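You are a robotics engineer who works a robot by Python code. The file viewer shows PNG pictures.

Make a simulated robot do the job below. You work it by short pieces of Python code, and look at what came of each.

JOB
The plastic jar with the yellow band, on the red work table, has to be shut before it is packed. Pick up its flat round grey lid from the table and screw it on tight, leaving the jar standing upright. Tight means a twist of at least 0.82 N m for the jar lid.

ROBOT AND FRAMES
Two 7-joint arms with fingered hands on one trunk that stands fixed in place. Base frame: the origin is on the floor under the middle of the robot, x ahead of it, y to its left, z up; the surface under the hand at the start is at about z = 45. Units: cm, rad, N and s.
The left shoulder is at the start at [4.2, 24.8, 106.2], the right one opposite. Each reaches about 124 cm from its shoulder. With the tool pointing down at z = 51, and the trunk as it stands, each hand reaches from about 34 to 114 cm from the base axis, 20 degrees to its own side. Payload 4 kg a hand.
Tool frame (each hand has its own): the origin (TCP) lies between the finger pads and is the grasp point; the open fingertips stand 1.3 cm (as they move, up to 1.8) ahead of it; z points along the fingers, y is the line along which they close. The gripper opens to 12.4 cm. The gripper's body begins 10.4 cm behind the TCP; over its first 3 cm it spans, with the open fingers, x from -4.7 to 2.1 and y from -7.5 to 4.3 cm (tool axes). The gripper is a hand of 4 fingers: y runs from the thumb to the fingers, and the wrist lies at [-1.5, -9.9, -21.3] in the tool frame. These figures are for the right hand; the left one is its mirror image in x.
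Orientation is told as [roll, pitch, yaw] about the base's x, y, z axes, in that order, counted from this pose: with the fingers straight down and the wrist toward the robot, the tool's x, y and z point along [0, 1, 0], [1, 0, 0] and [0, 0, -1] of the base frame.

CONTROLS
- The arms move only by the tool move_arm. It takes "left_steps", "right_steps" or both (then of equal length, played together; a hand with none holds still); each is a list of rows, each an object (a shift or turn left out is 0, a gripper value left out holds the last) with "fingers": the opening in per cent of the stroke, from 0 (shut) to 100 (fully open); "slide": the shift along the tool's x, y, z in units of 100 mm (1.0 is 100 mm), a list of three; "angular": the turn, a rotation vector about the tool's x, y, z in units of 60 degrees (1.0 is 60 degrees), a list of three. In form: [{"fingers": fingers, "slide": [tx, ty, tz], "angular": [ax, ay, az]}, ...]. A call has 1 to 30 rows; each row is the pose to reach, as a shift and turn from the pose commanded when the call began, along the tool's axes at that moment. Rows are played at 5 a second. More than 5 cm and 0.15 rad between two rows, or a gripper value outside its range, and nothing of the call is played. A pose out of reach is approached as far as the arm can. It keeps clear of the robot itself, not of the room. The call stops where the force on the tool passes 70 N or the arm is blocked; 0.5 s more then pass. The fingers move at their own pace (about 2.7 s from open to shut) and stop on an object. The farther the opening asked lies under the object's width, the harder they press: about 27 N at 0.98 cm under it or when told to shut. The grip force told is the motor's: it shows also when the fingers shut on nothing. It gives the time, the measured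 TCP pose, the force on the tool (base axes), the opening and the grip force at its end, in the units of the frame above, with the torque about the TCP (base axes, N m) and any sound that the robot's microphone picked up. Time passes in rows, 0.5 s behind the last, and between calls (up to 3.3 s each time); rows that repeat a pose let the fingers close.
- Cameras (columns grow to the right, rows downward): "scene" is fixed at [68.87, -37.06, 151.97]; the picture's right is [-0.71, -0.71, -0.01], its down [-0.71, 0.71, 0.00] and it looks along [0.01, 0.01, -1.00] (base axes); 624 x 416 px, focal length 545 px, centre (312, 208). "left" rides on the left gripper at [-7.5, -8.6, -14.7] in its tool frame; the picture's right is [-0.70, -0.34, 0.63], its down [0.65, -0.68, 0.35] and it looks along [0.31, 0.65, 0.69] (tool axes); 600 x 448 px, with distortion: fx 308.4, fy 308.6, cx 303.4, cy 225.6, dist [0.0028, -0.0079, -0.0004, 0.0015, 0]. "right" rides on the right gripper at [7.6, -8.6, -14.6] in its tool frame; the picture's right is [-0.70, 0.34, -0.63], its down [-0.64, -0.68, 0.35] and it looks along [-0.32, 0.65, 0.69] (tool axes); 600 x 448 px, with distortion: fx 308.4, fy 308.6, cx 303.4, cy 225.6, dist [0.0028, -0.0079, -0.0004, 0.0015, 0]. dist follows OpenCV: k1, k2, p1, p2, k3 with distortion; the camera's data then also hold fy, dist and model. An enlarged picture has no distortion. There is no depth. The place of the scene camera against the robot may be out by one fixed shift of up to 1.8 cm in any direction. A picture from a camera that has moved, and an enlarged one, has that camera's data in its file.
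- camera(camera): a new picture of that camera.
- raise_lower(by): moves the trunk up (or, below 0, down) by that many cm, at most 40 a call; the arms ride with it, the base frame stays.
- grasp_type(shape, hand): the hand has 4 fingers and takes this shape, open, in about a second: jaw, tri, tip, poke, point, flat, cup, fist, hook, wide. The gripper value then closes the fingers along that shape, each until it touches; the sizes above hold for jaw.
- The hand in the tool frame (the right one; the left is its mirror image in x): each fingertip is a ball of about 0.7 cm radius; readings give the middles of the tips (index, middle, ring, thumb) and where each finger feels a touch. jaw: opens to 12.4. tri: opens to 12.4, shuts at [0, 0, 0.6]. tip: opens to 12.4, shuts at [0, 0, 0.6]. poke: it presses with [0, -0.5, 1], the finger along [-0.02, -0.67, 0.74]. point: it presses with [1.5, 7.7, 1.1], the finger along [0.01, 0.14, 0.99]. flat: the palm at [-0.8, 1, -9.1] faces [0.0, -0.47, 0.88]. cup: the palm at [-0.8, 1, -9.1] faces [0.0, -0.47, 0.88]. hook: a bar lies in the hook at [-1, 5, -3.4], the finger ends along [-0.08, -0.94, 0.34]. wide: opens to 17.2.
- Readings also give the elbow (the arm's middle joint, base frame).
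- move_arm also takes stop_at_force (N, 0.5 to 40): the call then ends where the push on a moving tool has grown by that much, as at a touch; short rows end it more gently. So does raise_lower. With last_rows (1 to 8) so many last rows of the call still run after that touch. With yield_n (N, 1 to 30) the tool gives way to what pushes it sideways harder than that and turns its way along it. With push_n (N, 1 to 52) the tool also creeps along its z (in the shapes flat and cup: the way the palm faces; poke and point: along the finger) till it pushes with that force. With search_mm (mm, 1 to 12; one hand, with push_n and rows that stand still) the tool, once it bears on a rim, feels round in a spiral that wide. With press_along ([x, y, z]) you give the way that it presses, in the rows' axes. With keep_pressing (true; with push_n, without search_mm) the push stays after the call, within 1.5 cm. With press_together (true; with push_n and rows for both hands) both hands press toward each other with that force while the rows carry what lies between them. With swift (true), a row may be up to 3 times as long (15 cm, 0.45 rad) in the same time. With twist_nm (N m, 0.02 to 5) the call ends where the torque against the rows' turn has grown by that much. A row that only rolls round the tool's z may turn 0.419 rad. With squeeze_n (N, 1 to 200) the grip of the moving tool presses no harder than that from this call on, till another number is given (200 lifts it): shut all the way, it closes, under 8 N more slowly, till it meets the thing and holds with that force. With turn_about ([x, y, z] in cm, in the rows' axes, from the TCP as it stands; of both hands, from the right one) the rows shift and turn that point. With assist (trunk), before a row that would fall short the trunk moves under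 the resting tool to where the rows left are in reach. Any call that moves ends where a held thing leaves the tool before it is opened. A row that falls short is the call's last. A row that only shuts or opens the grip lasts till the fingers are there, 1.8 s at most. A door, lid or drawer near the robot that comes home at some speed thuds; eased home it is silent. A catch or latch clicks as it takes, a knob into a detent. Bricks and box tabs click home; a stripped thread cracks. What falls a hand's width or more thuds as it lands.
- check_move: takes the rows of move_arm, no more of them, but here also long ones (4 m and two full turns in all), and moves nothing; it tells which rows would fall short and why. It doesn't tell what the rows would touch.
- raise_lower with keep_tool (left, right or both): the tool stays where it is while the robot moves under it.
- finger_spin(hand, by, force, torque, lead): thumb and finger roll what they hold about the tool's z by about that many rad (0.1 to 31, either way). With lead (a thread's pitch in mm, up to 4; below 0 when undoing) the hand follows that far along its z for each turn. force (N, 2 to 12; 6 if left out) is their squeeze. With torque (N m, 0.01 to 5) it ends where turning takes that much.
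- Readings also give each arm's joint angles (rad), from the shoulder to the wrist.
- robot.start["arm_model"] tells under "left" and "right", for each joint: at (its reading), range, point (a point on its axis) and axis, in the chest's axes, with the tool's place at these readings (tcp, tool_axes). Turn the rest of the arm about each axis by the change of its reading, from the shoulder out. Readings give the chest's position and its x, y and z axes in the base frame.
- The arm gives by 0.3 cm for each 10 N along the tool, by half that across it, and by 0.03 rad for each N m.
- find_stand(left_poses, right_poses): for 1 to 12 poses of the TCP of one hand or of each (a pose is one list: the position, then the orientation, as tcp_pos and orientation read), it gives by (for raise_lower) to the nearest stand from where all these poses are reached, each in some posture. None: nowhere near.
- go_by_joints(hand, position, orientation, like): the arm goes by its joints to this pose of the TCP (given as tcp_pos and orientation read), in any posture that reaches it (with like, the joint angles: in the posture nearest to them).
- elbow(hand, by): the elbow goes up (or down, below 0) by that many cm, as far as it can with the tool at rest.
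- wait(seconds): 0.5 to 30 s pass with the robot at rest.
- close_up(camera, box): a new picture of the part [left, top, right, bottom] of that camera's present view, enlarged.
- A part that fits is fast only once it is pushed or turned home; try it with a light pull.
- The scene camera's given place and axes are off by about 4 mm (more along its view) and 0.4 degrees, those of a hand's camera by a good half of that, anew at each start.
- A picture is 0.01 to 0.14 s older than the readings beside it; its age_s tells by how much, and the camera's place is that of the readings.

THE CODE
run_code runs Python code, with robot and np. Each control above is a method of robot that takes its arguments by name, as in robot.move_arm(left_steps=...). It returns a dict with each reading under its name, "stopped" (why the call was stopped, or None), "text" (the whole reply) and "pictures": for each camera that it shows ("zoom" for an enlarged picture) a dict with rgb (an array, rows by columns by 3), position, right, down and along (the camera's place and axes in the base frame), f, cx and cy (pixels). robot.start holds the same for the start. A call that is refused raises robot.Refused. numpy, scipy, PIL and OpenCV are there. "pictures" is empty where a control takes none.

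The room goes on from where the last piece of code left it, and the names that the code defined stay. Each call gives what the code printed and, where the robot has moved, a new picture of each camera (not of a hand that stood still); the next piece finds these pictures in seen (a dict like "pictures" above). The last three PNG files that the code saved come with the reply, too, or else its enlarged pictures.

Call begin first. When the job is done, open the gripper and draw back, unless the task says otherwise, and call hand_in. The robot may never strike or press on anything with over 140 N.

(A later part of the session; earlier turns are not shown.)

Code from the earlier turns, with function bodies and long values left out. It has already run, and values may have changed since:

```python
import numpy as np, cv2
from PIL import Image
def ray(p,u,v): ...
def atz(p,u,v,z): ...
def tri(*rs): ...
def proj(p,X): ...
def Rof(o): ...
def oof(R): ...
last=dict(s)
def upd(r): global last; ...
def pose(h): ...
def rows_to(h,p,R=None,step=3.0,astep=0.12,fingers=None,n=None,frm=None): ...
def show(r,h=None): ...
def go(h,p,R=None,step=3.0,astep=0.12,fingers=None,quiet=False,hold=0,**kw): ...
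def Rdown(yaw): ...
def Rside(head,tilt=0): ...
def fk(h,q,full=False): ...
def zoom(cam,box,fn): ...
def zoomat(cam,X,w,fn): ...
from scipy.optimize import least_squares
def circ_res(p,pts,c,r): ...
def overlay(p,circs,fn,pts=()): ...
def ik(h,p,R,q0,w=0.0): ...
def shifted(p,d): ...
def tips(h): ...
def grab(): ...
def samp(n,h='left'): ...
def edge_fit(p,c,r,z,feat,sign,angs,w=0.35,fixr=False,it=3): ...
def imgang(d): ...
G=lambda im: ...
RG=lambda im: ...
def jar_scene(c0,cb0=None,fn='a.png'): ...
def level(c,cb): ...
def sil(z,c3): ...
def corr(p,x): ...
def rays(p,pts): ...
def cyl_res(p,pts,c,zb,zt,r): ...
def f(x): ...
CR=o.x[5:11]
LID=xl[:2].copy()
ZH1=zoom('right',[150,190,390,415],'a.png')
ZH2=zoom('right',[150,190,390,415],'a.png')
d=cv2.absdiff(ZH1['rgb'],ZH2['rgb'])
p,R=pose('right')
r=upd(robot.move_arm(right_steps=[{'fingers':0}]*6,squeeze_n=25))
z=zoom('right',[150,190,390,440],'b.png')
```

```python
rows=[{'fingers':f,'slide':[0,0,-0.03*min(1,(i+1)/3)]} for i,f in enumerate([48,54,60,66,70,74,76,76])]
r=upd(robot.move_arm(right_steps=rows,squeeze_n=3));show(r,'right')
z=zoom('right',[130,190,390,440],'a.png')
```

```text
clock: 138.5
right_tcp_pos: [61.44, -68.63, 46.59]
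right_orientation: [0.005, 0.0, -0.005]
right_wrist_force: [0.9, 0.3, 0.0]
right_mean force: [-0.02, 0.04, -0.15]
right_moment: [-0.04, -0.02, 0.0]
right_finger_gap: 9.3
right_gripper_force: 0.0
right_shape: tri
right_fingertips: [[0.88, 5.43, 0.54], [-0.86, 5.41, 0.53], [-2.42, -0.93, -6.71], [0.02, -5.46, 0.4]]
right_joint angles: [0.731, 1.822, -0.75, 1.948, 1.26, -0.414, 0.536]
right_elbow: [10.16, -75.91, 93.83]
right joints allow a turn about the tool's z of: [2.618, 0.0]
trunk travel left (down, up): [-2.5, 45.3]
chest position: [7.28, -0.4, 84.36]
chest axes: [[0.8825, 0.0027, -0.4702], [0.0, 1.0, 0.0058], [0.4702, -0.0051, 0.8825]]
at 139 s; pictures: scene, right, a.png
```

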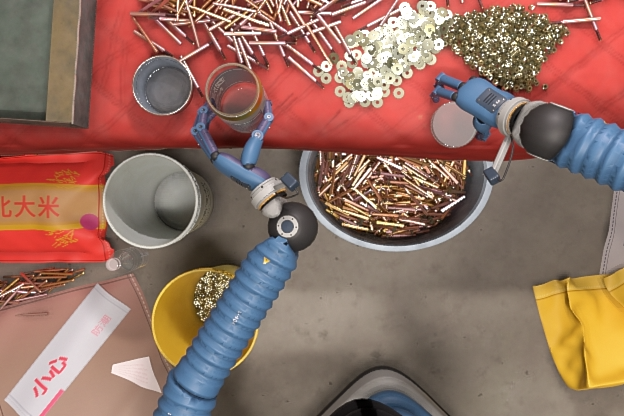

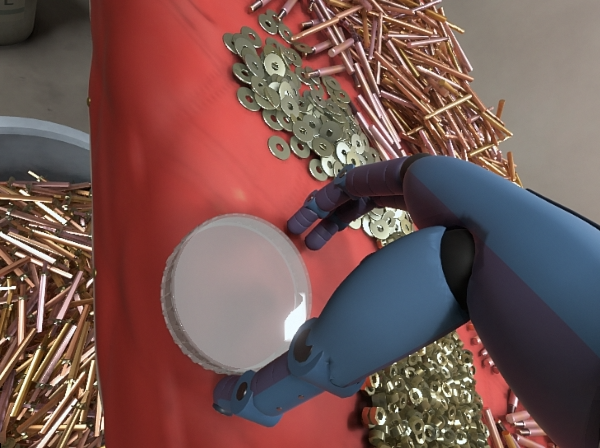

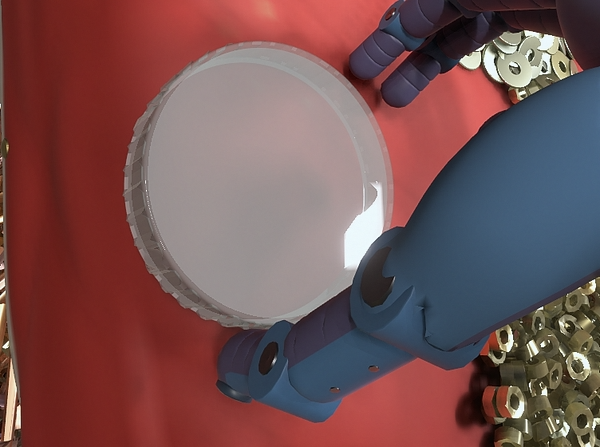

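```python
p,R=pose('right')
r=go('right',[p[0],p[1],56],Rdown(0),step=1.5,quiet=True)
tiles=[]
def tile(txt):
    im=robot.close_up(camera='right',box=[170,170,440,448])['pictures']['zoom']['rgb']
    im=cv2.resize(im,(200,206)).copy();cv2.putText(im,txt,(3,14),0,0.45,(255,255,0),1);return im
rowsim=[]
for shape,fs in (('tri',[78,74,71,68,65,62,58]),('jaw',[78,74,71,68,65,62,58]),('tip',[78,74,71,68,65,62,58]),('wide',[58,55,52,49,46,43,40])):
    upd(robot.grasp_type(shape=shape,hand='right'));t=[]
    for f_ in fs:
        r=upd(robot.move_arm(right_steps=[{'fingers':f_}]*2,squeeze_n=200))
        t.append(tile('%s %d %.1f'%(shape,f_,r['right_finger_gap'])))
        if f_ in (68,49): print(shape,r['right_fingertips'])
    rowsim.append(np.hstack(t))
Image.fromarray(np.vstack(rowsim)).save('a.png')
print(r['left_touch'],r['left_gripper_force'])
```

```text
tri [[0.94, 4.9, 0.49], [-0.95, 4.94, 0.54], [-2.37, -1.1, -6.7], [0.05, -5.05, 0.4]]
jaw [[0.86, 4.88, 0.49], [-0.96, 4.86, 0.51], [-2.56, 5.01, 0.01], [-0.03, -4.85, 0.55]]
tip [[-0.01, 4.96, 0.53], [-0.82, -0.77, -5.74], [-2.43, -0.91, -6.69], [-0.06, -5.03, 0.37]]
wide [[0.74, 4.6, 0.48], [-0.84, 4.74, 0.51], [-2.53, 5.02, -0.01], [0.02, -4.94, 0.45]]
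[[-0.88, 4.19, 0.37], [0.82, 4.14, 0.37], [2.41, 3.97, 0.25], [-0.01, -4.84, 0.26]] 24.9
at 171 s; pictures: scene, right, a.png
```

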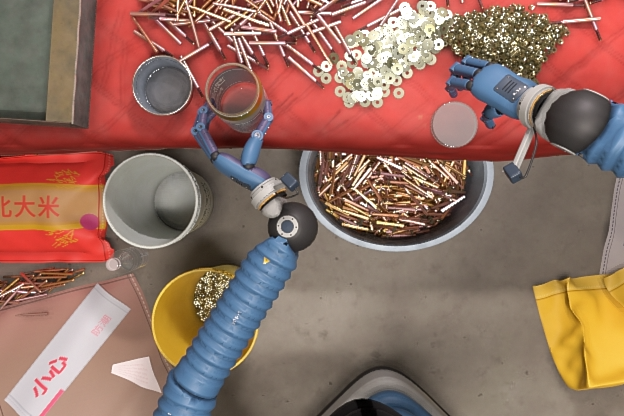

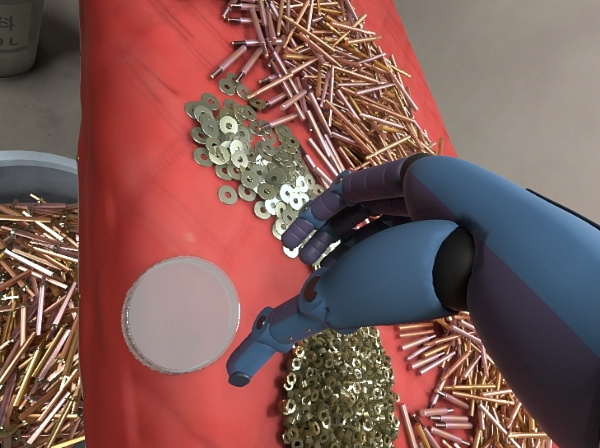

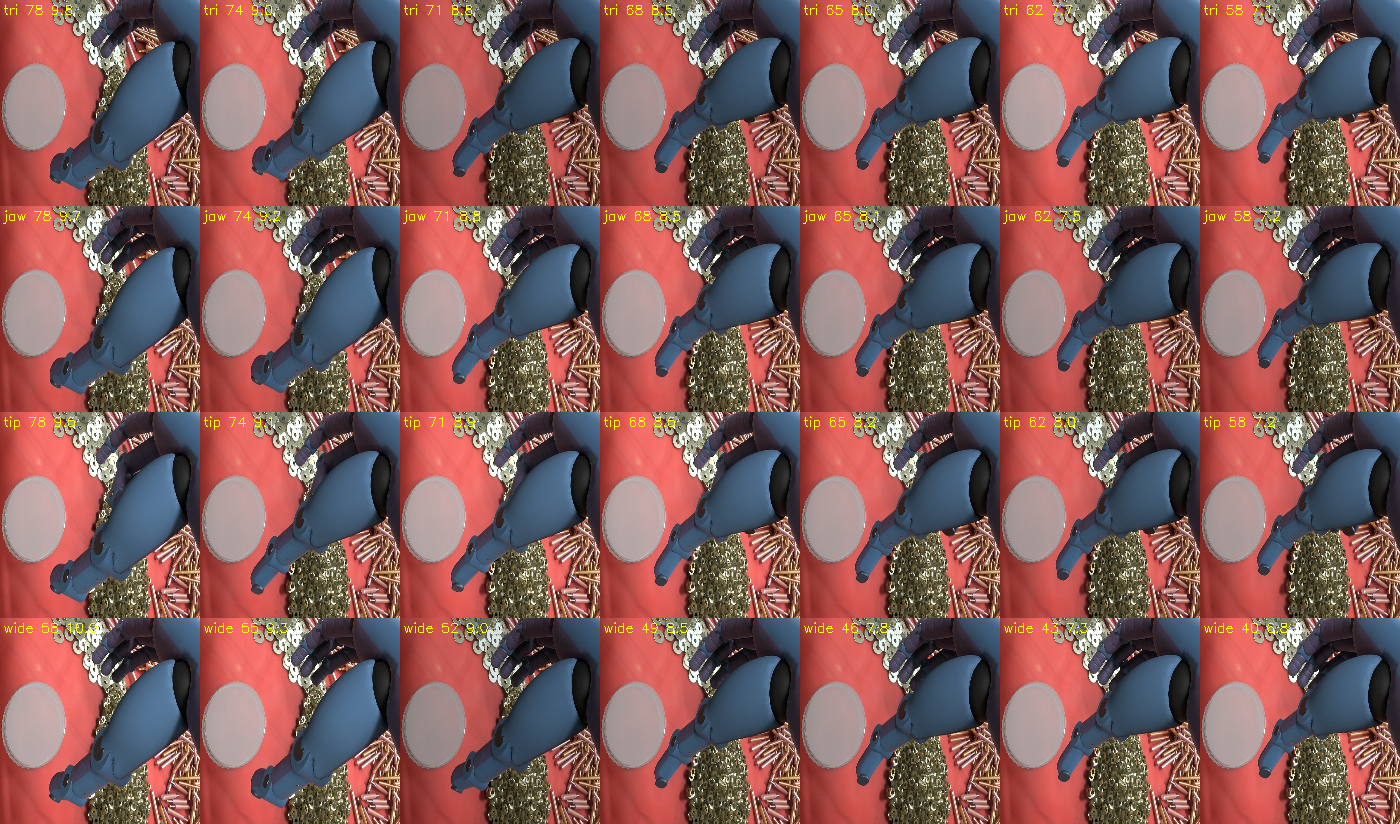

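```python
upd(robot.grasp_type(shape='tri',hand='right'))
def find_lid(guess,w=240):
    z=zoomat('right',[*guess,45.7],w,'a.png');q=corr(z,CR);c=np.array(guess,float)
    for k in range(3):
        pt=sil(q,np.array([*c,45.7]))
        oo=least_squares(lambda c:cyl_res(q,pt,c,44.97,46.4,4.43),c,loss='cauchy',f_scale=0.05);c=oo.x
    overlay(q,[(np.array([*c,46.4]),4.4),(np.array([*c,44.97]),4.43)],'a.png')
    print('lid',c.round(2),len(pt),np.median(abs(oo.fun)).round(3));return c
LID=find_lid([60.9,-66.4])
r=go('right',[LID[0]+0.85,LID[1],49],Rdown(0),fingers=88,hold=2,quiet=True)
r=go('right',[LID[0]+0.85,LID[1],47.9],Rdown(0),hold=2,quiet=True);print(r['right_tcp_pos'],r['right_fingertips'])
z=zoom('right',[130,190,390,440],'b.png')
```

```text
lid [ 60.99 -66.8 ] 71 0.019
[61.77, -66.9, 47.86] [[0.98, 6.07, 0.51], [-0.9, 6.14, 0.5], [-2.41, -1.13, -6.63], [0.0, -6.35, 0.36]]
at 176 s; pictures: scene, right, a.png, b.png
```

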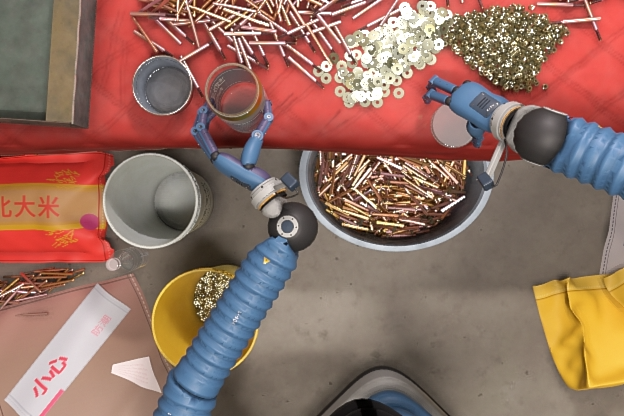

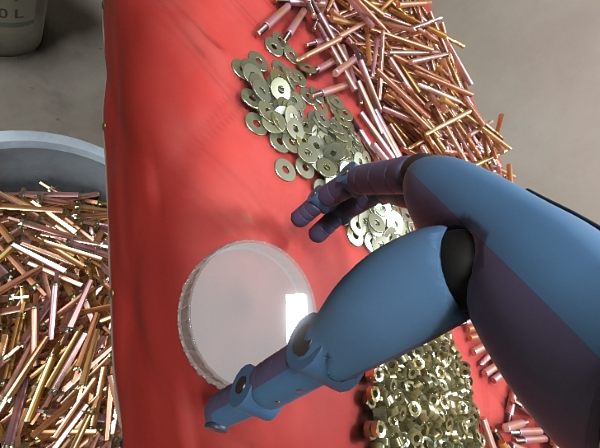

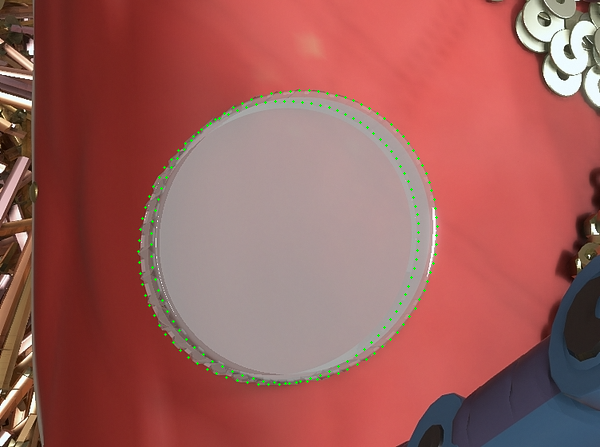

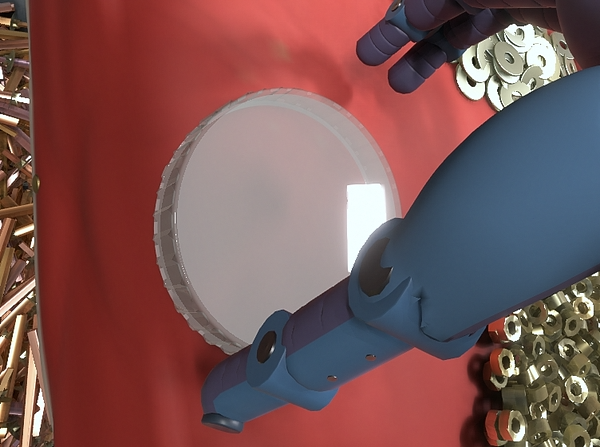

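```python
r=go('right',[LID[0]+0.85,LID[1],46.35],Rdown(0),step=0.3,stop_at_force=3,quiet=True);print(r['right_tcp_pos'],r['stopped'],r.get('right_touch'))
r=upd(robot.move_arm(right_steps=[{'fingers':0}]*8,squeeze_n=3));show(r,'right')
z=zoom('right',[130,190,390,440],'b.png')
```

```text
[61.7, -66.64, 46.34] None [None, [-1.04, 6.28, 1.36], None, None]
clock: 180.5
right_tcp_pos: [61.66, -66.62, 46.39]
right_orientation: [-0.003, 0.002, -0.002]
right_wrist_force: [-0.6, -0.1, 2.4]
right_mean force: [-0.27, 0.01, 1.57]
right_moment: [0.02, 0.04, 0.01]
right_finger_gap: 8.62
right_gripper_force: 3.3
right_shape: tri
right_fingertips: [[0.84, 4.79, 0.53], [-0.9, 4.77, 0.48], [-2.42, -0.87, -7.37], [0.03, -5.39, 0.58]]
right_touch: [[0.75, 4.33, 0.5], [-0.93, 4.28, 0.49], -, [0.06, -4.41, -0.19]]
right_joint angles: [0.719, 1.805, -0.726, 1.977, 1.175, -0.447, 0.618]
right_elbow: [11.03, -76.12, 92.56]
right joints allow a turn about the tool's z of: [2.618, 0.0]
trunk travel left (down, up): [-2.5, 45.3]
chest position: [7.26, -0.38, 84.37]
chest axes: [[0.8826, 0.0026, -0.47], [0.0, 1.0, 0.0055], [0.47, -0.0049, 0.8826]]
at 181 s; pictures: scene, right, b.png
```

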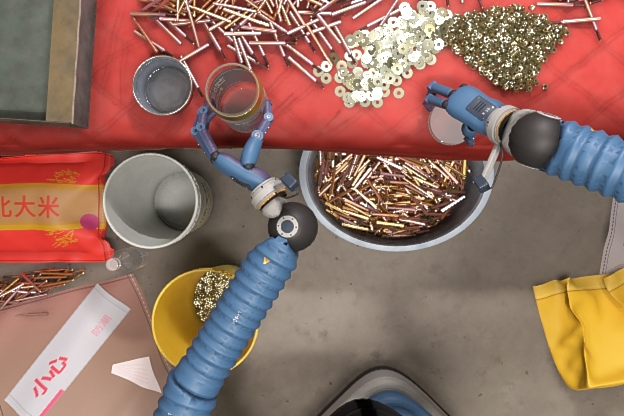

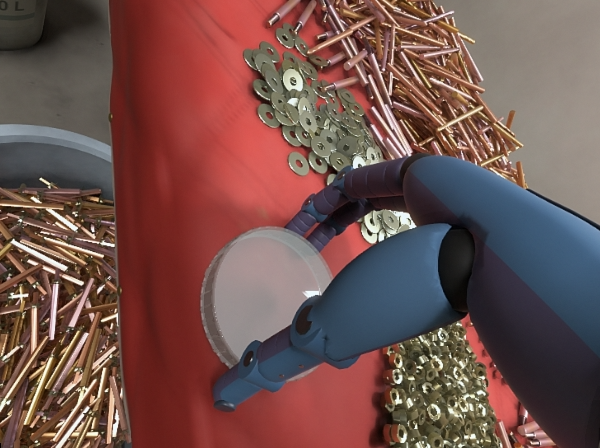

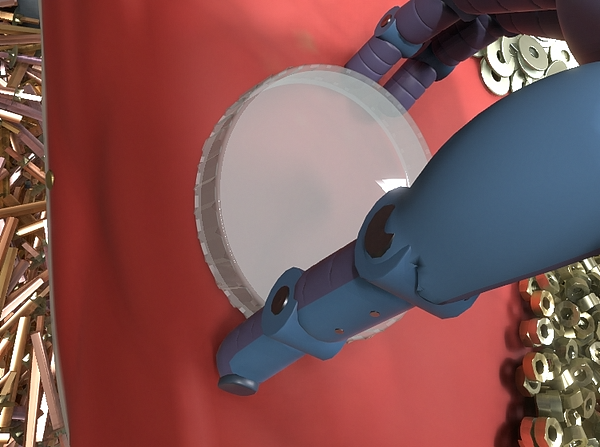

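```python
def tile(txt):
    im=robot.close_up(camera='right',box=[170,200,400,440])['pictures']['zoom']['rgb']
    im=cv2.resize(im,(300,313)).copy();cv2.putText(im,txt,(3,14),0,0.5,(255,255,0),1);return im
t=[]
for sq in (6,10,18,26):
    r=upd(robot.move_arm(right_steps=[{'fingers':0}]*6,squeeze_n=sq))
    print(sq,r['right_finger_gap'],r['right_gripper_force'],r['right_fingertips'],r['right_touch'],r['right_mean force'])
    t.append(tile('%d'%sq))
    if r['right_finger_gap']<7.9: break
Image.fromarray(np.hstack(t)).save('a.png')
```

```text
6 8.58 5.7 [[0.84, 4.79, 0.53], [-0.9, 4.77, 0.48], [-2.49, -0.76, -7.85], [-0.09, -5.32, 0.59]] [[0.64, 4.32, 0.54], [-0.87, 4.31, 0.48], None, [-0.06, -4.41, -0.16]] [-0.99, 0.12, 2.73]
10 8.55 9.8 [[0.84, 4.79, 0.53], [-0.9, 4.77, 0.48], [-2.52, -0.61, -8.04], [-0.09, -5.23, 0.64]] [[0.64, 4.27, 0.5], [-0.85, 4.28, 0.53], None, [-0.01, -4.42, -0.25]] [-1.09, 0.33, 3.08]
18 8.45 17.9 [[0.91, 4.68, 0.5], [-0.9, 4.77, 0.48], [-2.52, -0.61, -8.04], [-0.08, -5.31, 0.65]] [[0.71, 4.32, 0.49], [-0.88, 4.35, 0.53], None, [0.01, -4.43, -0.1]] [-1.59, 0.36, 4.2]
26 8.39 26.3 [[0.91, 4.68, 0.5], [-0.96, 4.63, 0.35], [-2.52, -0.61, -8.04], [-0.12, -5.21, 0.51]] [[0.7, 4.26, 0.5], [-0.87, 4.32, 0.48], None, [-0.02, -4.4, 0.0]] [-1.76, 0.69, 6.22]
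at 186 s; pictures: scene, a.png
```

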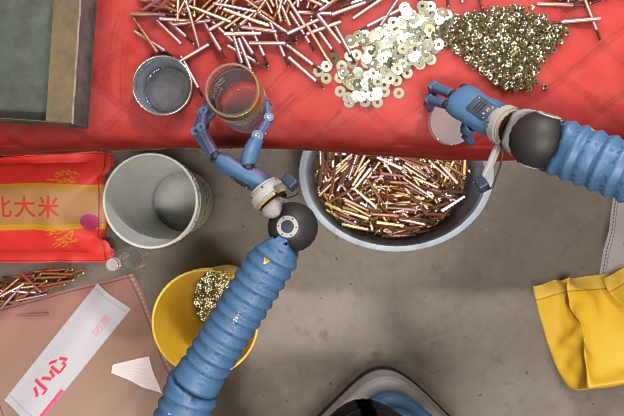

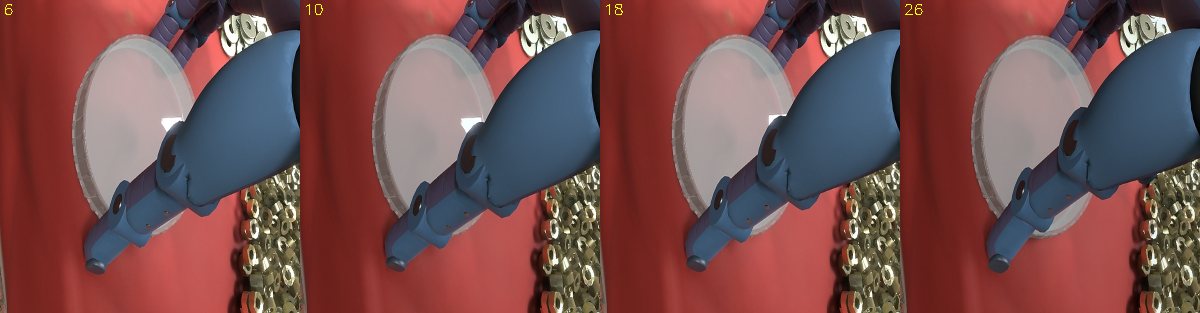

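```python
r=upd(robot.move_arm(right_steps=[{'fingers':0}]*4,squeeze_n=8))
t=[tile('8')];print(r['right_finger_gap'],r['right_fingertips'],r['right_touch'],r['right_mean force'])
for k in range(2):
    rows=[{'slide':[0,0.06*i/4,0.01*i/4 if k==0 else 0]} for i in range(1,5)];rows+=[rows[-1]]*3
    r=upd(robot.move_arm(right_steps=rows))
    print(r['right_tcp_pos'],r['right_finger_gap'],r['right_gripper_force'],r['right_fingertips'],r['right_touch'],r['right_mean force'])
    t.append(tile('drag%d'%k))
Image.fromarray(np.hstack(t)).save('a.png')
```

```text
8.52 [[0.96, 4.81, 0.57], [-0.87, 4.83, 0.42], [-2.52, -0.61, -8.04], [-0.02, -5.3, 0.63]] [[0.7, 4.29, 0.53], [-0.89, 4.28, 0.51], None, [0.1, -4.4, -0.12]] [-1.22, 0.48, 5.31]
[62.25, -66.53, 46.36] 8.54 8.1 [[0.86, 4.63, 0.51], [-0.89, 4.75, 0.59], [-2.52, -0.61, -8.04], [0.04, -5.36, 0.6]] [[0.64, 4.24, 0.47], [-0.89, 4.23, 0.54], None, [0.03, -4.35, -0.2]] [-3.06, -0.7, 5.83]
[62.93, -66.77, 46.36] 8.48 7.8 [[0.86, 4.63, 0.51], [-0.89, 4.75, 0.59], [-2.52, -0.61, -8.04], [0.03, -5.36, 0.4]] [[0.64, 4.33, 0.51], [-0.9, 4.14, 0.48], None, [0.15, -4.47, -0.24]] [-2.69, -0.39, 7.06]
at 190 s; pictures: scene, right, a.png
```

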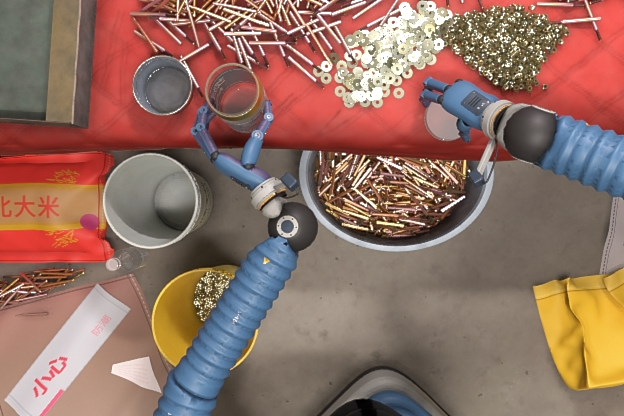

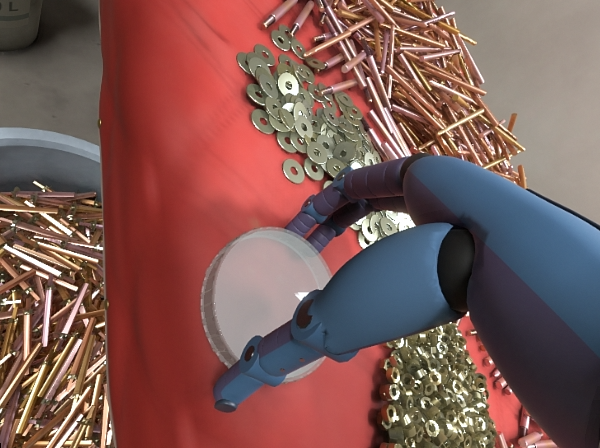

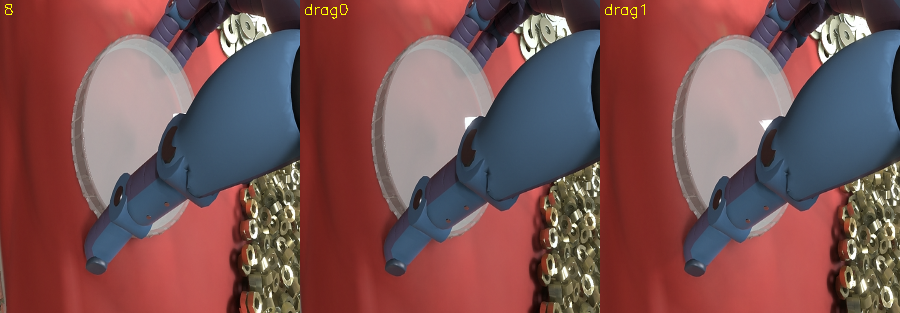

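```python
r=upd(robot.move_arm(right_steps=[{'fingers':0}]*2,squeeze_n=3))
r=upd(robot.move_arm(right_steps=[{'fingers':74},{'fingers':78},{'fingers':78}]));print(r['right_tcp_pos'],r['right_mean force'],r.get('right_touch'))
t=[tile('open')]
r=upd(robot.move_arm(right_steps=[{'fingers':0}]*8,squeeze_n=3))
print(r['right_finger_gap'],r['right_gripper_force'],r['right_fingertips'],r['right_touch'],r['right_mean force'])
t.append(tile('shut'))
PH0=pose('right');ZH0=zoom('right',[150,190,390,415],'b.png')
if r['right_finger_gap']>8.3:
    r=upd(robot.move_arm(right_steps=[{'slide':[0,0,-0.02*i]} for i in (1,2,3,3)]))
    for i in range(5):
        print(r['clock'],r['right_tcp_pos'],r['right_finger_gap'],r['right_fingertips'][3],r['right_touch'],r.get('right_mean force'))
        if i in (0,4): t.append(tile('up%d'%i))
        if i==0: ZH1=zoom('right',[150,190,390,415],'b.png')
        if i<4: r=upd(robot.wait(seconds=4))
    ZH2=zoom('right',[150,190,390,415],'b.png')
    d=cv2.absdiff(ZH1['rgb'],ZH2['rgb']);Image.fromarray(np.clip(d.astype(int)*5,0,255).astype(np.uint8)).save('c.png')
Image.fromarray(np.hstack(t)).save('a.png')
```

```text
[62.88, -66.74, 46.38] [-0.14, 0.2, 0.37] None
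8.46 3.3 [[0.91, 4.77, 0.55], [-0.93, 4.76, 0.6], [-2.39, -0.87, -7.26], [0.02, -5.38, 0.63]] [[0.65, 4.15, 0.52], [-0.9, 4.09, 0.5], None, [0.07, -4.65, -0.1]] [-0.57, -0.05, 1.42]
197.3 [62.89, -66.65, 46.63] 8.46 [0.02, -5.38, 0.63] [[0.7, 4.15, 0.53], [-0.88, 4.09, 0.51], None, [0.03, -4.48, 0.01]] None
201.3 [62.89, -66.65, 46.62] 8.49 [0.02, -5.37, 0.73] [[0.75, 4.23, 0.46], [-0.93, 4.2, 0.45], None, [0.03, -4.48, 0.03]] [-0.34, -0.02, -0.04]
205.3 [62.89, -66.65, 46.62] 8.49 [0.04, -5.41, 0.6] [[0.63, 4.2, 0.57], [-0.87, 4.17, 0.5], None, [0.05, -4.51, 0.01]] [0.02, 0.04, -0.15]
209.3 [62.89, -66.65, 46.62] 8.49 [0.04, -5.41, 0.6] [[0.72, 4.25, 0.48], [-0.91, 4.22, 0.5], None, [0.03, -4.47, -0.03]] [-0.03, 0.13, 0.1]
213.3 [62.89, -66.65, 46.62] 8.49 [0.04, -5.41, 0.6] [[0.71, 4.18, 0.48], [-0.8, 4.18, 0.55], None, [-0.07, -4.52, -0.01]] [0.06, -0.04, -0.04]
at 213 s; pictures: scene, right, b.png, c.png, a.png
```

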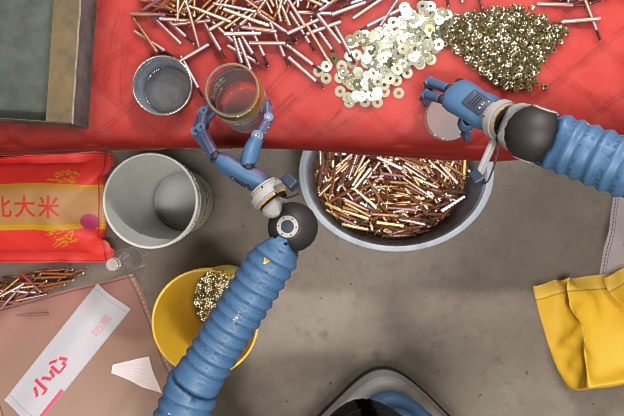

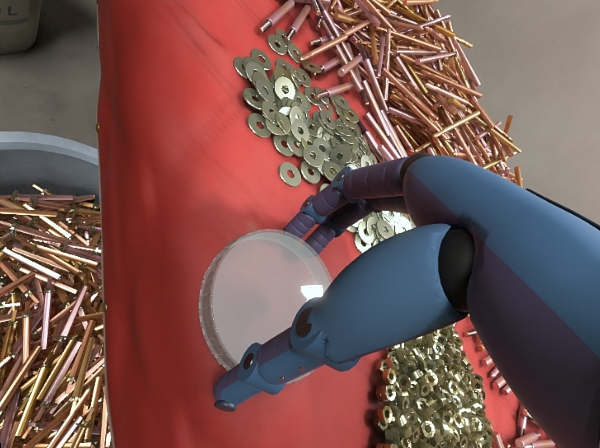

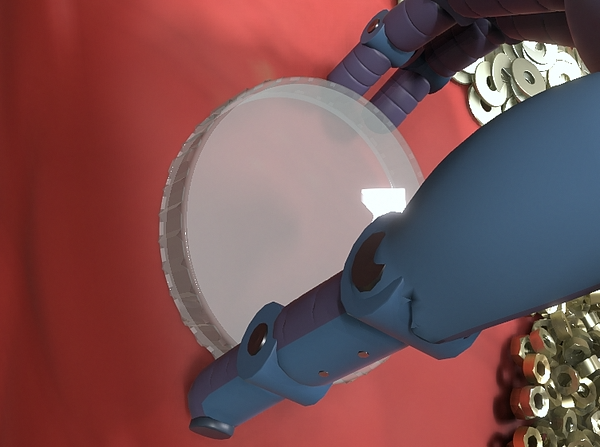

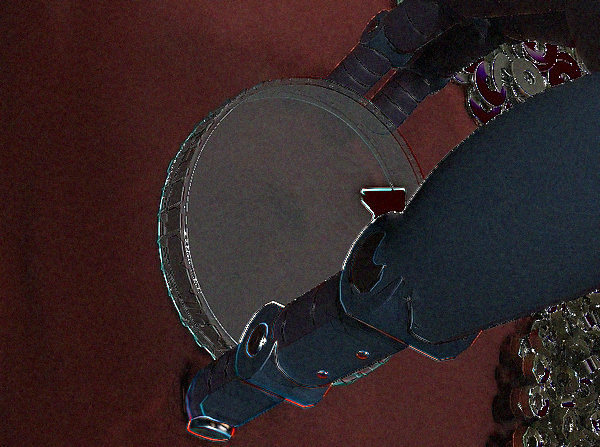

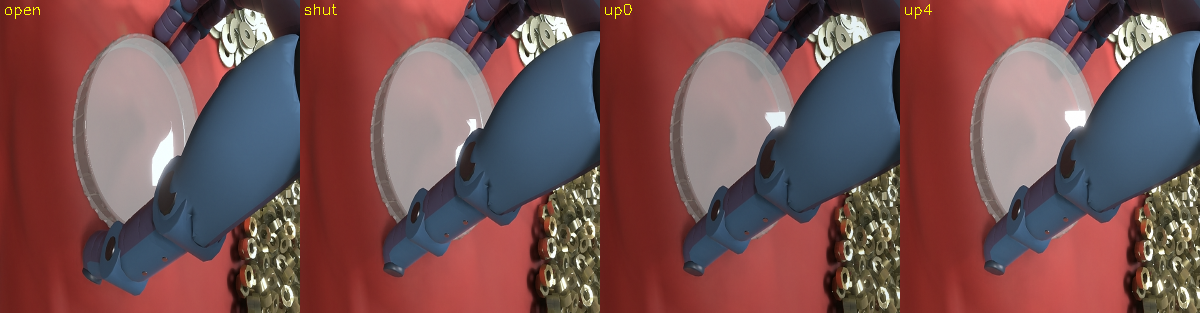

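```python
r=upd(robot.move_arm(right_steps=[{'slide':[0,0,-0.07*i/3]} for i in (1,2,3,3)]))
for i in range(5):
    print(r['clock'],r['right_tcp_pos'],r['right_finger_gap'],r['right_fingertips'][3],r['right_touch'],r.get('right_mean force'))
    if i==0: ZH1=zoom('right',[150,190,390,415],'b.png')
    if i<4: r=upd(robot.wait(seconds=4))
ZH2=zoom('right',[150,190,390,415],'b.png')
d=cv2.absdiff(ZH1['rgb'],ZH2['rgb']);Image.fromarray(np.clip(d.astype(int)*5,0,255).astype(np.uint8)).save('c.png')
```

```text
214.2 [63.09, -66.7, 47.38] 8.49 [0.04, -5.41, 0.6] [[0.73, 4.21, 0.52], [-0.92, 4.24, 0.5], None, [-0.03, -4.47, 0.05]] None
218.2 [63.09, -66.7, 47.36] 8.49 [0.04, -5.41, 0.6] [[0.66, 4.16, 0.46], [-0.91, 4.26, 0.41], None, [-0.05, -4.56, 0.01]] [-0.11, 0.03, -0.1]
222.2 [63.09, -66.7, 47.36] 8.49 [0.04, -5.41, 0.6] [[0.74, 4.23, 0.46], [-0.89, 4.26, 0.56], None, [-0.03, -4.5, -0.07]] [-0.03, -0.05, -0.03]
226.2 [63.09, -66.7, 47.36] 8.49 [0.04, -5.41, 0.6] [[0.65, 4.16, 0.48], [-0.94, 4.24, 0.49], None, [-0.01, -4.52, 0.03]] [-0.1, 0.06, -0.1]
230.2 [63.09, -66.7, 47.36] 8.49 [0.04, -5.41, 0.6] [[0.66, 4.24, 0.51], [-0.88, 4.27, 0.5], None, [0.0, -4.55, -0.07]] [0.03, -0.02, 0.01]
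at 230 s; pictures: scene, right, b.png, c.png
```

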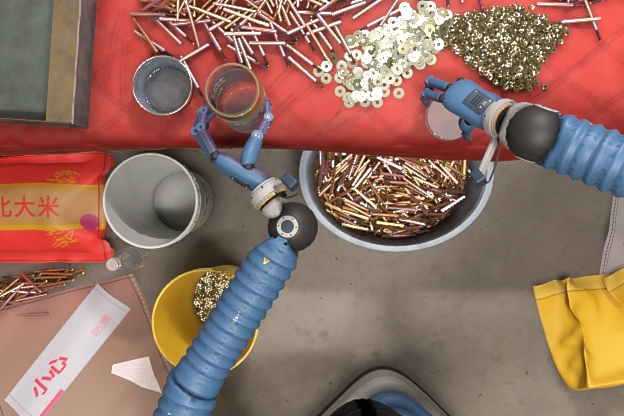

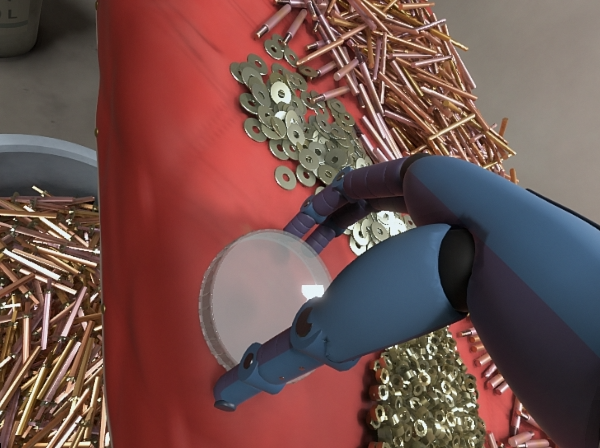

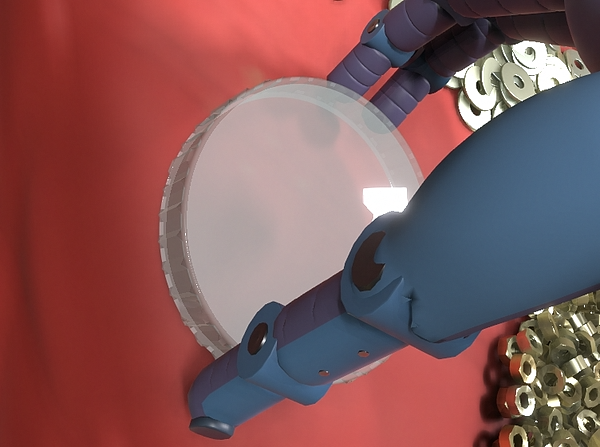

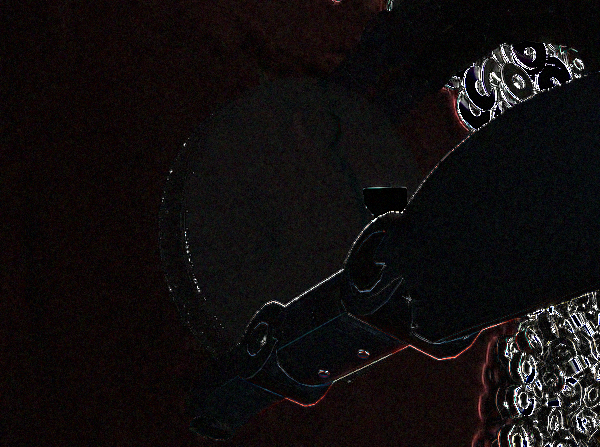

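```python
def st(r): print(r['clock'],r['stopped'],r['right_tcp_pos'],r['right_orientation'],r['right_finger_gap'],r['right_gripper_force'],r.get('right_touch'),r.get('right_mean force',r['right_wrist_force']),r['right_moment'])
p,R=pose('right')
r=go('right',[p[0]+1,p[1]-1,52],Rdown(0),step=1,quiet=True);st(r)
r=go('right',[74,-57.5,70],Rdown(0),step=1.6,quiet=True);st(r)
r=go('right',[86,-49,71],Rdown(0),step=1.6,quiet=True,hold=1);st(r)
print(r['left_tcp_pos'],r['left_touch'])
JI=zoomat('right',[91.6,-40.7,63],220,'a.png')
```

```text
231.7 None [63.85, -67.63, 51.96] [-0.002, -0.005, 0.004] 8.49 3.2 [[0.72, 4.23, 0.51], [-0.82, 4.23, 0.56], None, [-0.02, -4.49, 0.02]] [0.1, 0.1, -0.2] [-0.02, -0.01, -0.06]
235.1 None [74.09, -57.5, 70.17] [0.001, -0.002, -0.005] 8.49 3.2 [[0.68, 4.14, 0.53], [-0.84, 4.19, 0.51], None, [-0.01, -4.51, 0.1]] [0.3, -0.6, -0.2] [0.0, 0.0, 0.02]
237.5 None [86.06, -48.86, 70.8] [0.0, 0.001, 0.003] 8.51 2.4 [[0.62, 4.23, 0.49], [-0.95, 4.19, 0.5], None, [0.0, -4.45, 0.09]] [0.3, 0.6, -0.2] [0.02, 0.0, 0.0]
[91.12, -39.51, 55.1] [[-0.89, 4.31, 0.46], [0.78, 4.1, 0.38], [2.47, 4.0, 0.18], [0.02, -4.77, 0.31]]
at 238 s; pictures: scene, right, a.png
```

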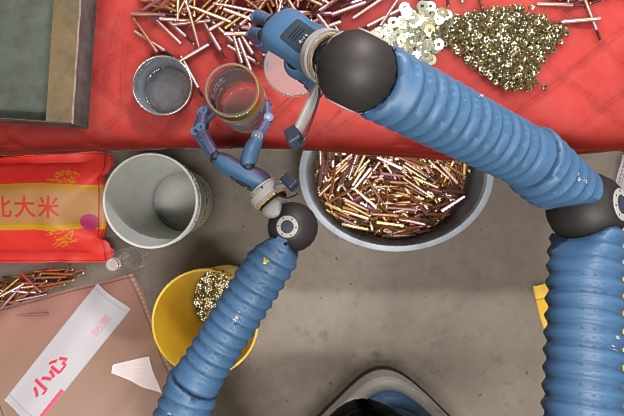

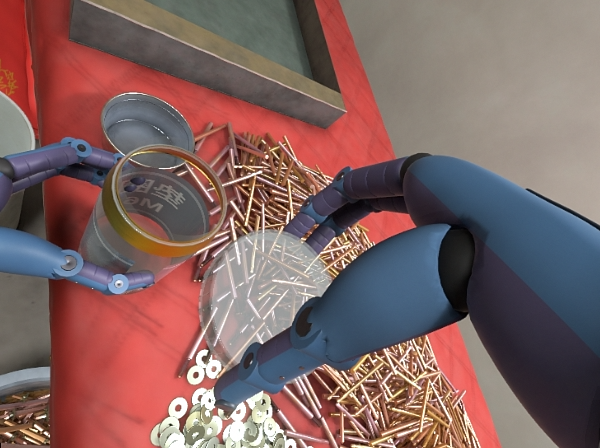

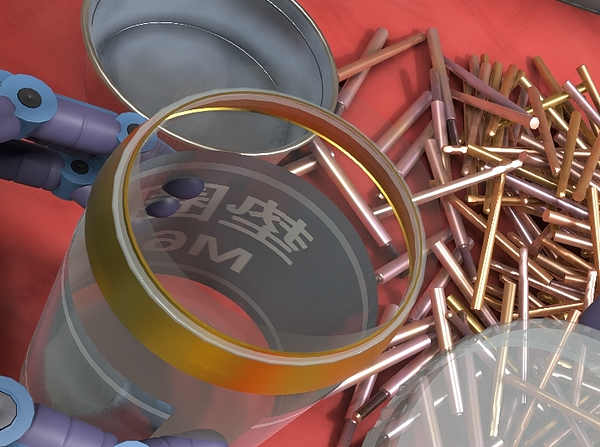

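```python
ringI=[(112,205),(120,155),(160,108),(225,88),(290,98),(350,135),(400,190),(426,255),(412,315),(370,350),(310,365),(240,355),(180,322),(132,265)]
QI=corr(JI,CR)
o=least_squares(lambda x:circ_res(QI,ringI,np.array([x[0],x[1],63.1]),x[2]),[91.6,-40.7,4.35]);print(o.x,np.round(o.fun,2))
print(last['right_joint angles'],last['right_elbow'])
for yaw in (60,90,110,130):
    rows=rows_to('right',[91.6,-40.7,68],Rdown(np.radians(yaw)))
    rows+=[rows_to('right',[91.6,-40.7,64.6],Rdown(np.radians(y)),n=1)[0] for y in np.linspace(yaw,-110,9)]
    print(yaw,len(rows),robot.check_move(right_steps=rows)['text'].split('\n')[0])
```

```text
[ 91.45482359 -40.625259     4.34662624] [-0.01  0.05  0.11  0.12  0.04 -0.22 -0.19  0.11  0.18  0.06 -0.03 -0.06
 -0.08 -0.09]
[1.443, 0.944, -0.475, 1.726, 0.97, -1.576, 0.394] [38.04, -65.98, 67.15]
60 18 every row is in reach
90 23 every row is in reach
110 25 every row is in reach
130 28 every row is in reach
at 238 s; pictures: scene
```

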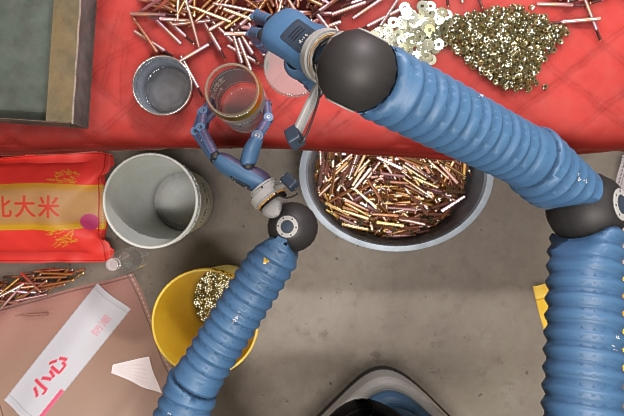

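```python
JN=np.array([91.45,-40.63]);LT=np.array([-0.05,-0.13,0.0])
Y0=np.radians(100)
def tcp_for(c,z,R): return np.array([c[0],c[1],z])-R@LT
r=go('right',tcp_for(JN,69.5,Rdown(Y0)),Rdown(Y0),step=1.5,astep=0.08,quiet=True,hold=2);st(r)
print(r['right_joint angles'],r['right_elbow'])
ZA=zoomat('right',[*JN,66],260,'a.png')
ZB=zoomat('left',[*JN,66],300,'b.png')
```

```text
242.4 None [91.24, -40.63, 69.42] [0.005, 0.001, 1.749] 8.51 2.9 [[0.57, 4.21, 0.56], [-0.81, 4.26, 0.5], None, [0.02, -4.49, 0.07]] [-0.18, -0.13, -0.2] [0.0, 0.0, -0.02]
[1.772, 0.726, -0.789, 1.161, 1.775, -1.868, -1.255] [50.05, -57.28, 73.36]
at 242 s; pictures: scene, right, a.png, b.png
```

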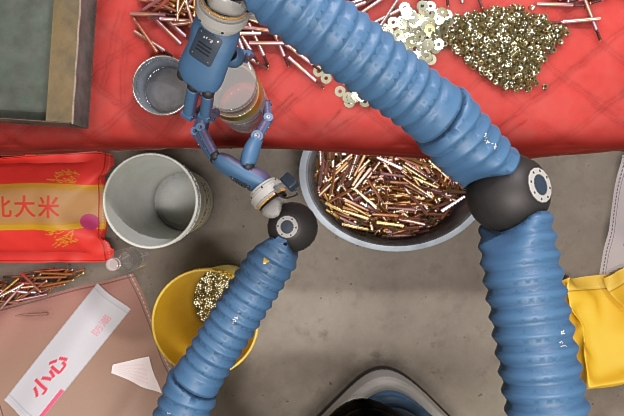

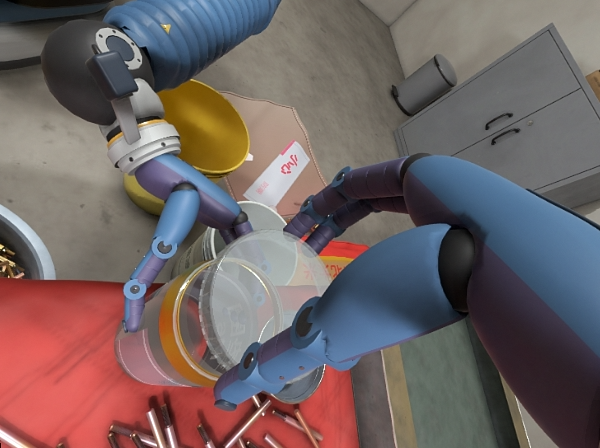

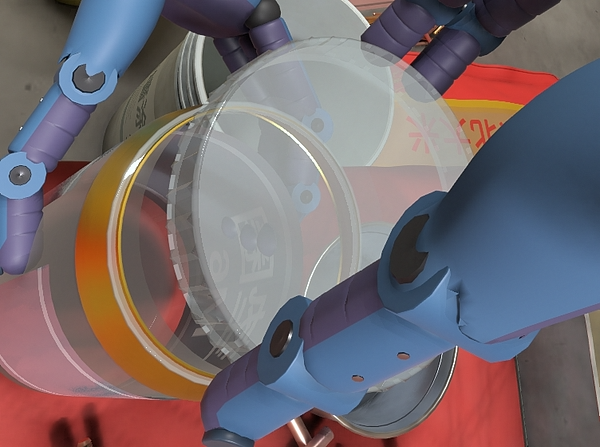

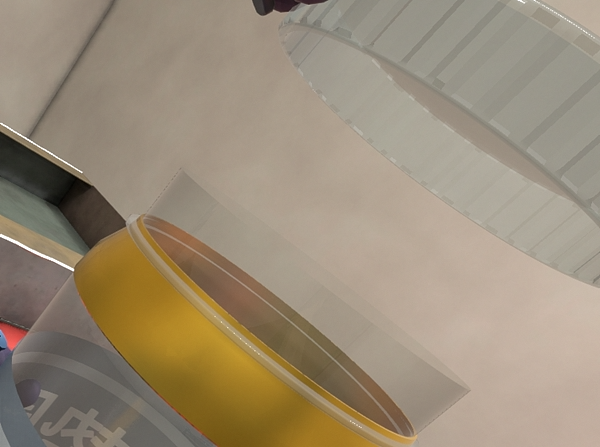

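```python
QA=corr(ZA,CR)
ringZA=[(109,250),(113,200),(135,155),(170,121),(205,105),(250,103),(300,120),(340,165),(360,230),(120,300),(150,350),(205,387)]
o=least_squares(lambda x:np.r_[circ_res(QI,ringI,x[:3],x[3]),circ_res(QA,ringZA,x[:3],x[3])],[91.45,-40.6,63.1,4.35],loss='soft_l1',f_scale=0.08);print(o.x,np.round(o.fun,2))
FL=o.x.copy()
def ov3(p,items,fn):
    im=p['rgb'].copy();a=np.linspace(0,2*np.pi,90)
    for c,R,r,col in items:
        X=c+np.outer(np.cos(a),R[:,0])*r+np.outer(np.sin(a),R[:,1])*r
        for u,v in proj(p,X): cv2.circle(im,(int(round(u)),int(round(v))),1,col,-1)
    Image.fromarray(im).save(fn)
def items():
    p,R=pose('right');I=np.eye(3)
    return [(p+R@(LT+[0,0,-0.02]),R,4.35,(0,255,0)),(p+R@(LT+[0,0,1.4]),R,4.43,(0,255,255)),(FL[:3],I,FL[3],(255,0,255)),(FL[:3]+[0,0,1.4],I,4.08,(0,0,255))]
ov3(QA,items(),'a.png')
r=go('right',tcp_for(FL,66.7,Rdown(Y0)),Rdown(Y0),step=0.8,quiet=True,hold=2);st(r)
ZA2=zoomat('right',[*JN,65],260,'b.png');ov3(corr(ZA2,CR),items(),'b.png')
ZB2=zoomat('left',[*JN,65],290,'c.png')
```

```text
[ 91.32377698 -40.56473654  63.52036498   4.27595261] [ 0.01  0.01  0.01 -0.03 -0.12 -0.37 -0.28  0.1   0.24  0.17  0.11  0.08
  0.04 -0.02 -0.13 -0.07 -0.08 -0.06 -0.03 -0.02  0.11  0.11  0.12 -0.13
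 -0.06  0.1 ]
243.7 None [91.34, -40.42, 66.66] [-0.003, -0.002, 1.747] 8.51 3.0 [[0.67, 4.18, 0.48], [-0.86, 4.15, 0.53], None, [0.01, -4.46, 0.07]] [0.22, -0.31, 0.01] [0.0, 0.0, -0.02]
at 244 s; pictures: scene, right, a.png, b.png, c.png
```

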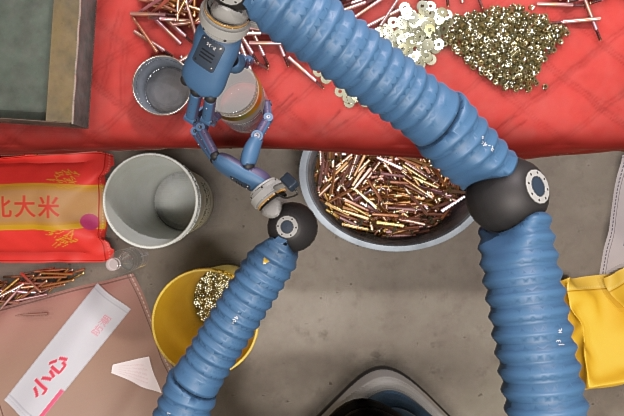

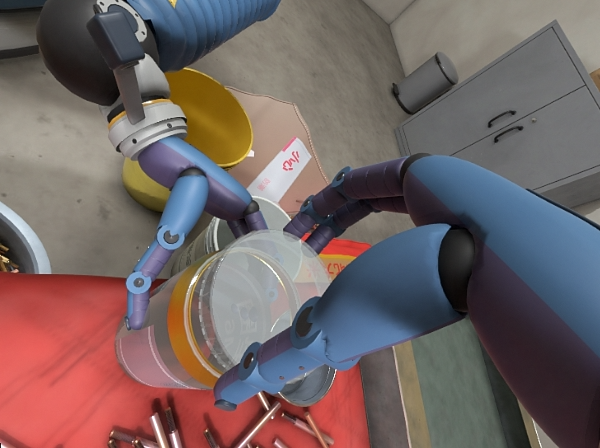

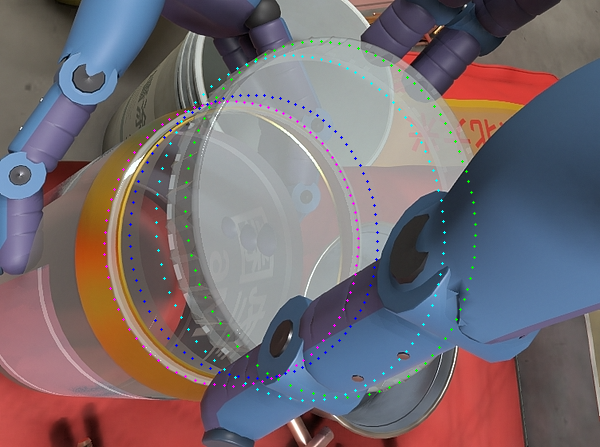

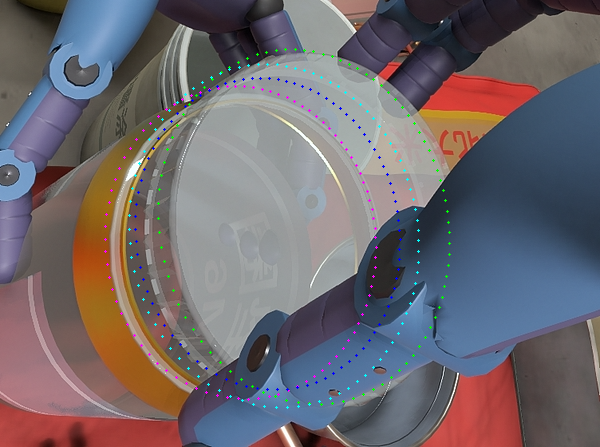

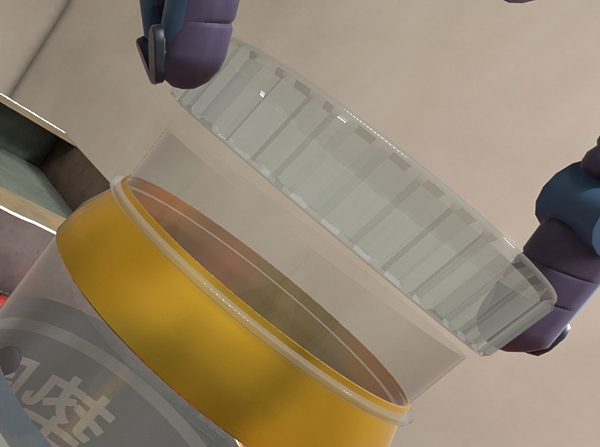

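```python
def up2(z,fn,k=2):
    im=cv2.resize(z['rgb'],None,fx=k,fy=k,interpolation=cv2.INTER_CUBIC)
    lab=cv2.cvtColor(im,cv2.COLOR_RGB2LAB);lab[...,0]=cv2.createCLAHE(2.5,(6,6)).apply(lab[...,0]);im=cv2.cvtColor(lab,cv2.COLOR_LAB2RGB)
    Image.fromarray(im).save(fn)
up2(ZB2,'a.png')
ZA3=zoom('right',[150,218,390,397],'b.png');up2(ZA3,'b.png')
```

```text
at 244 s; pictures: a.png, b.png
```

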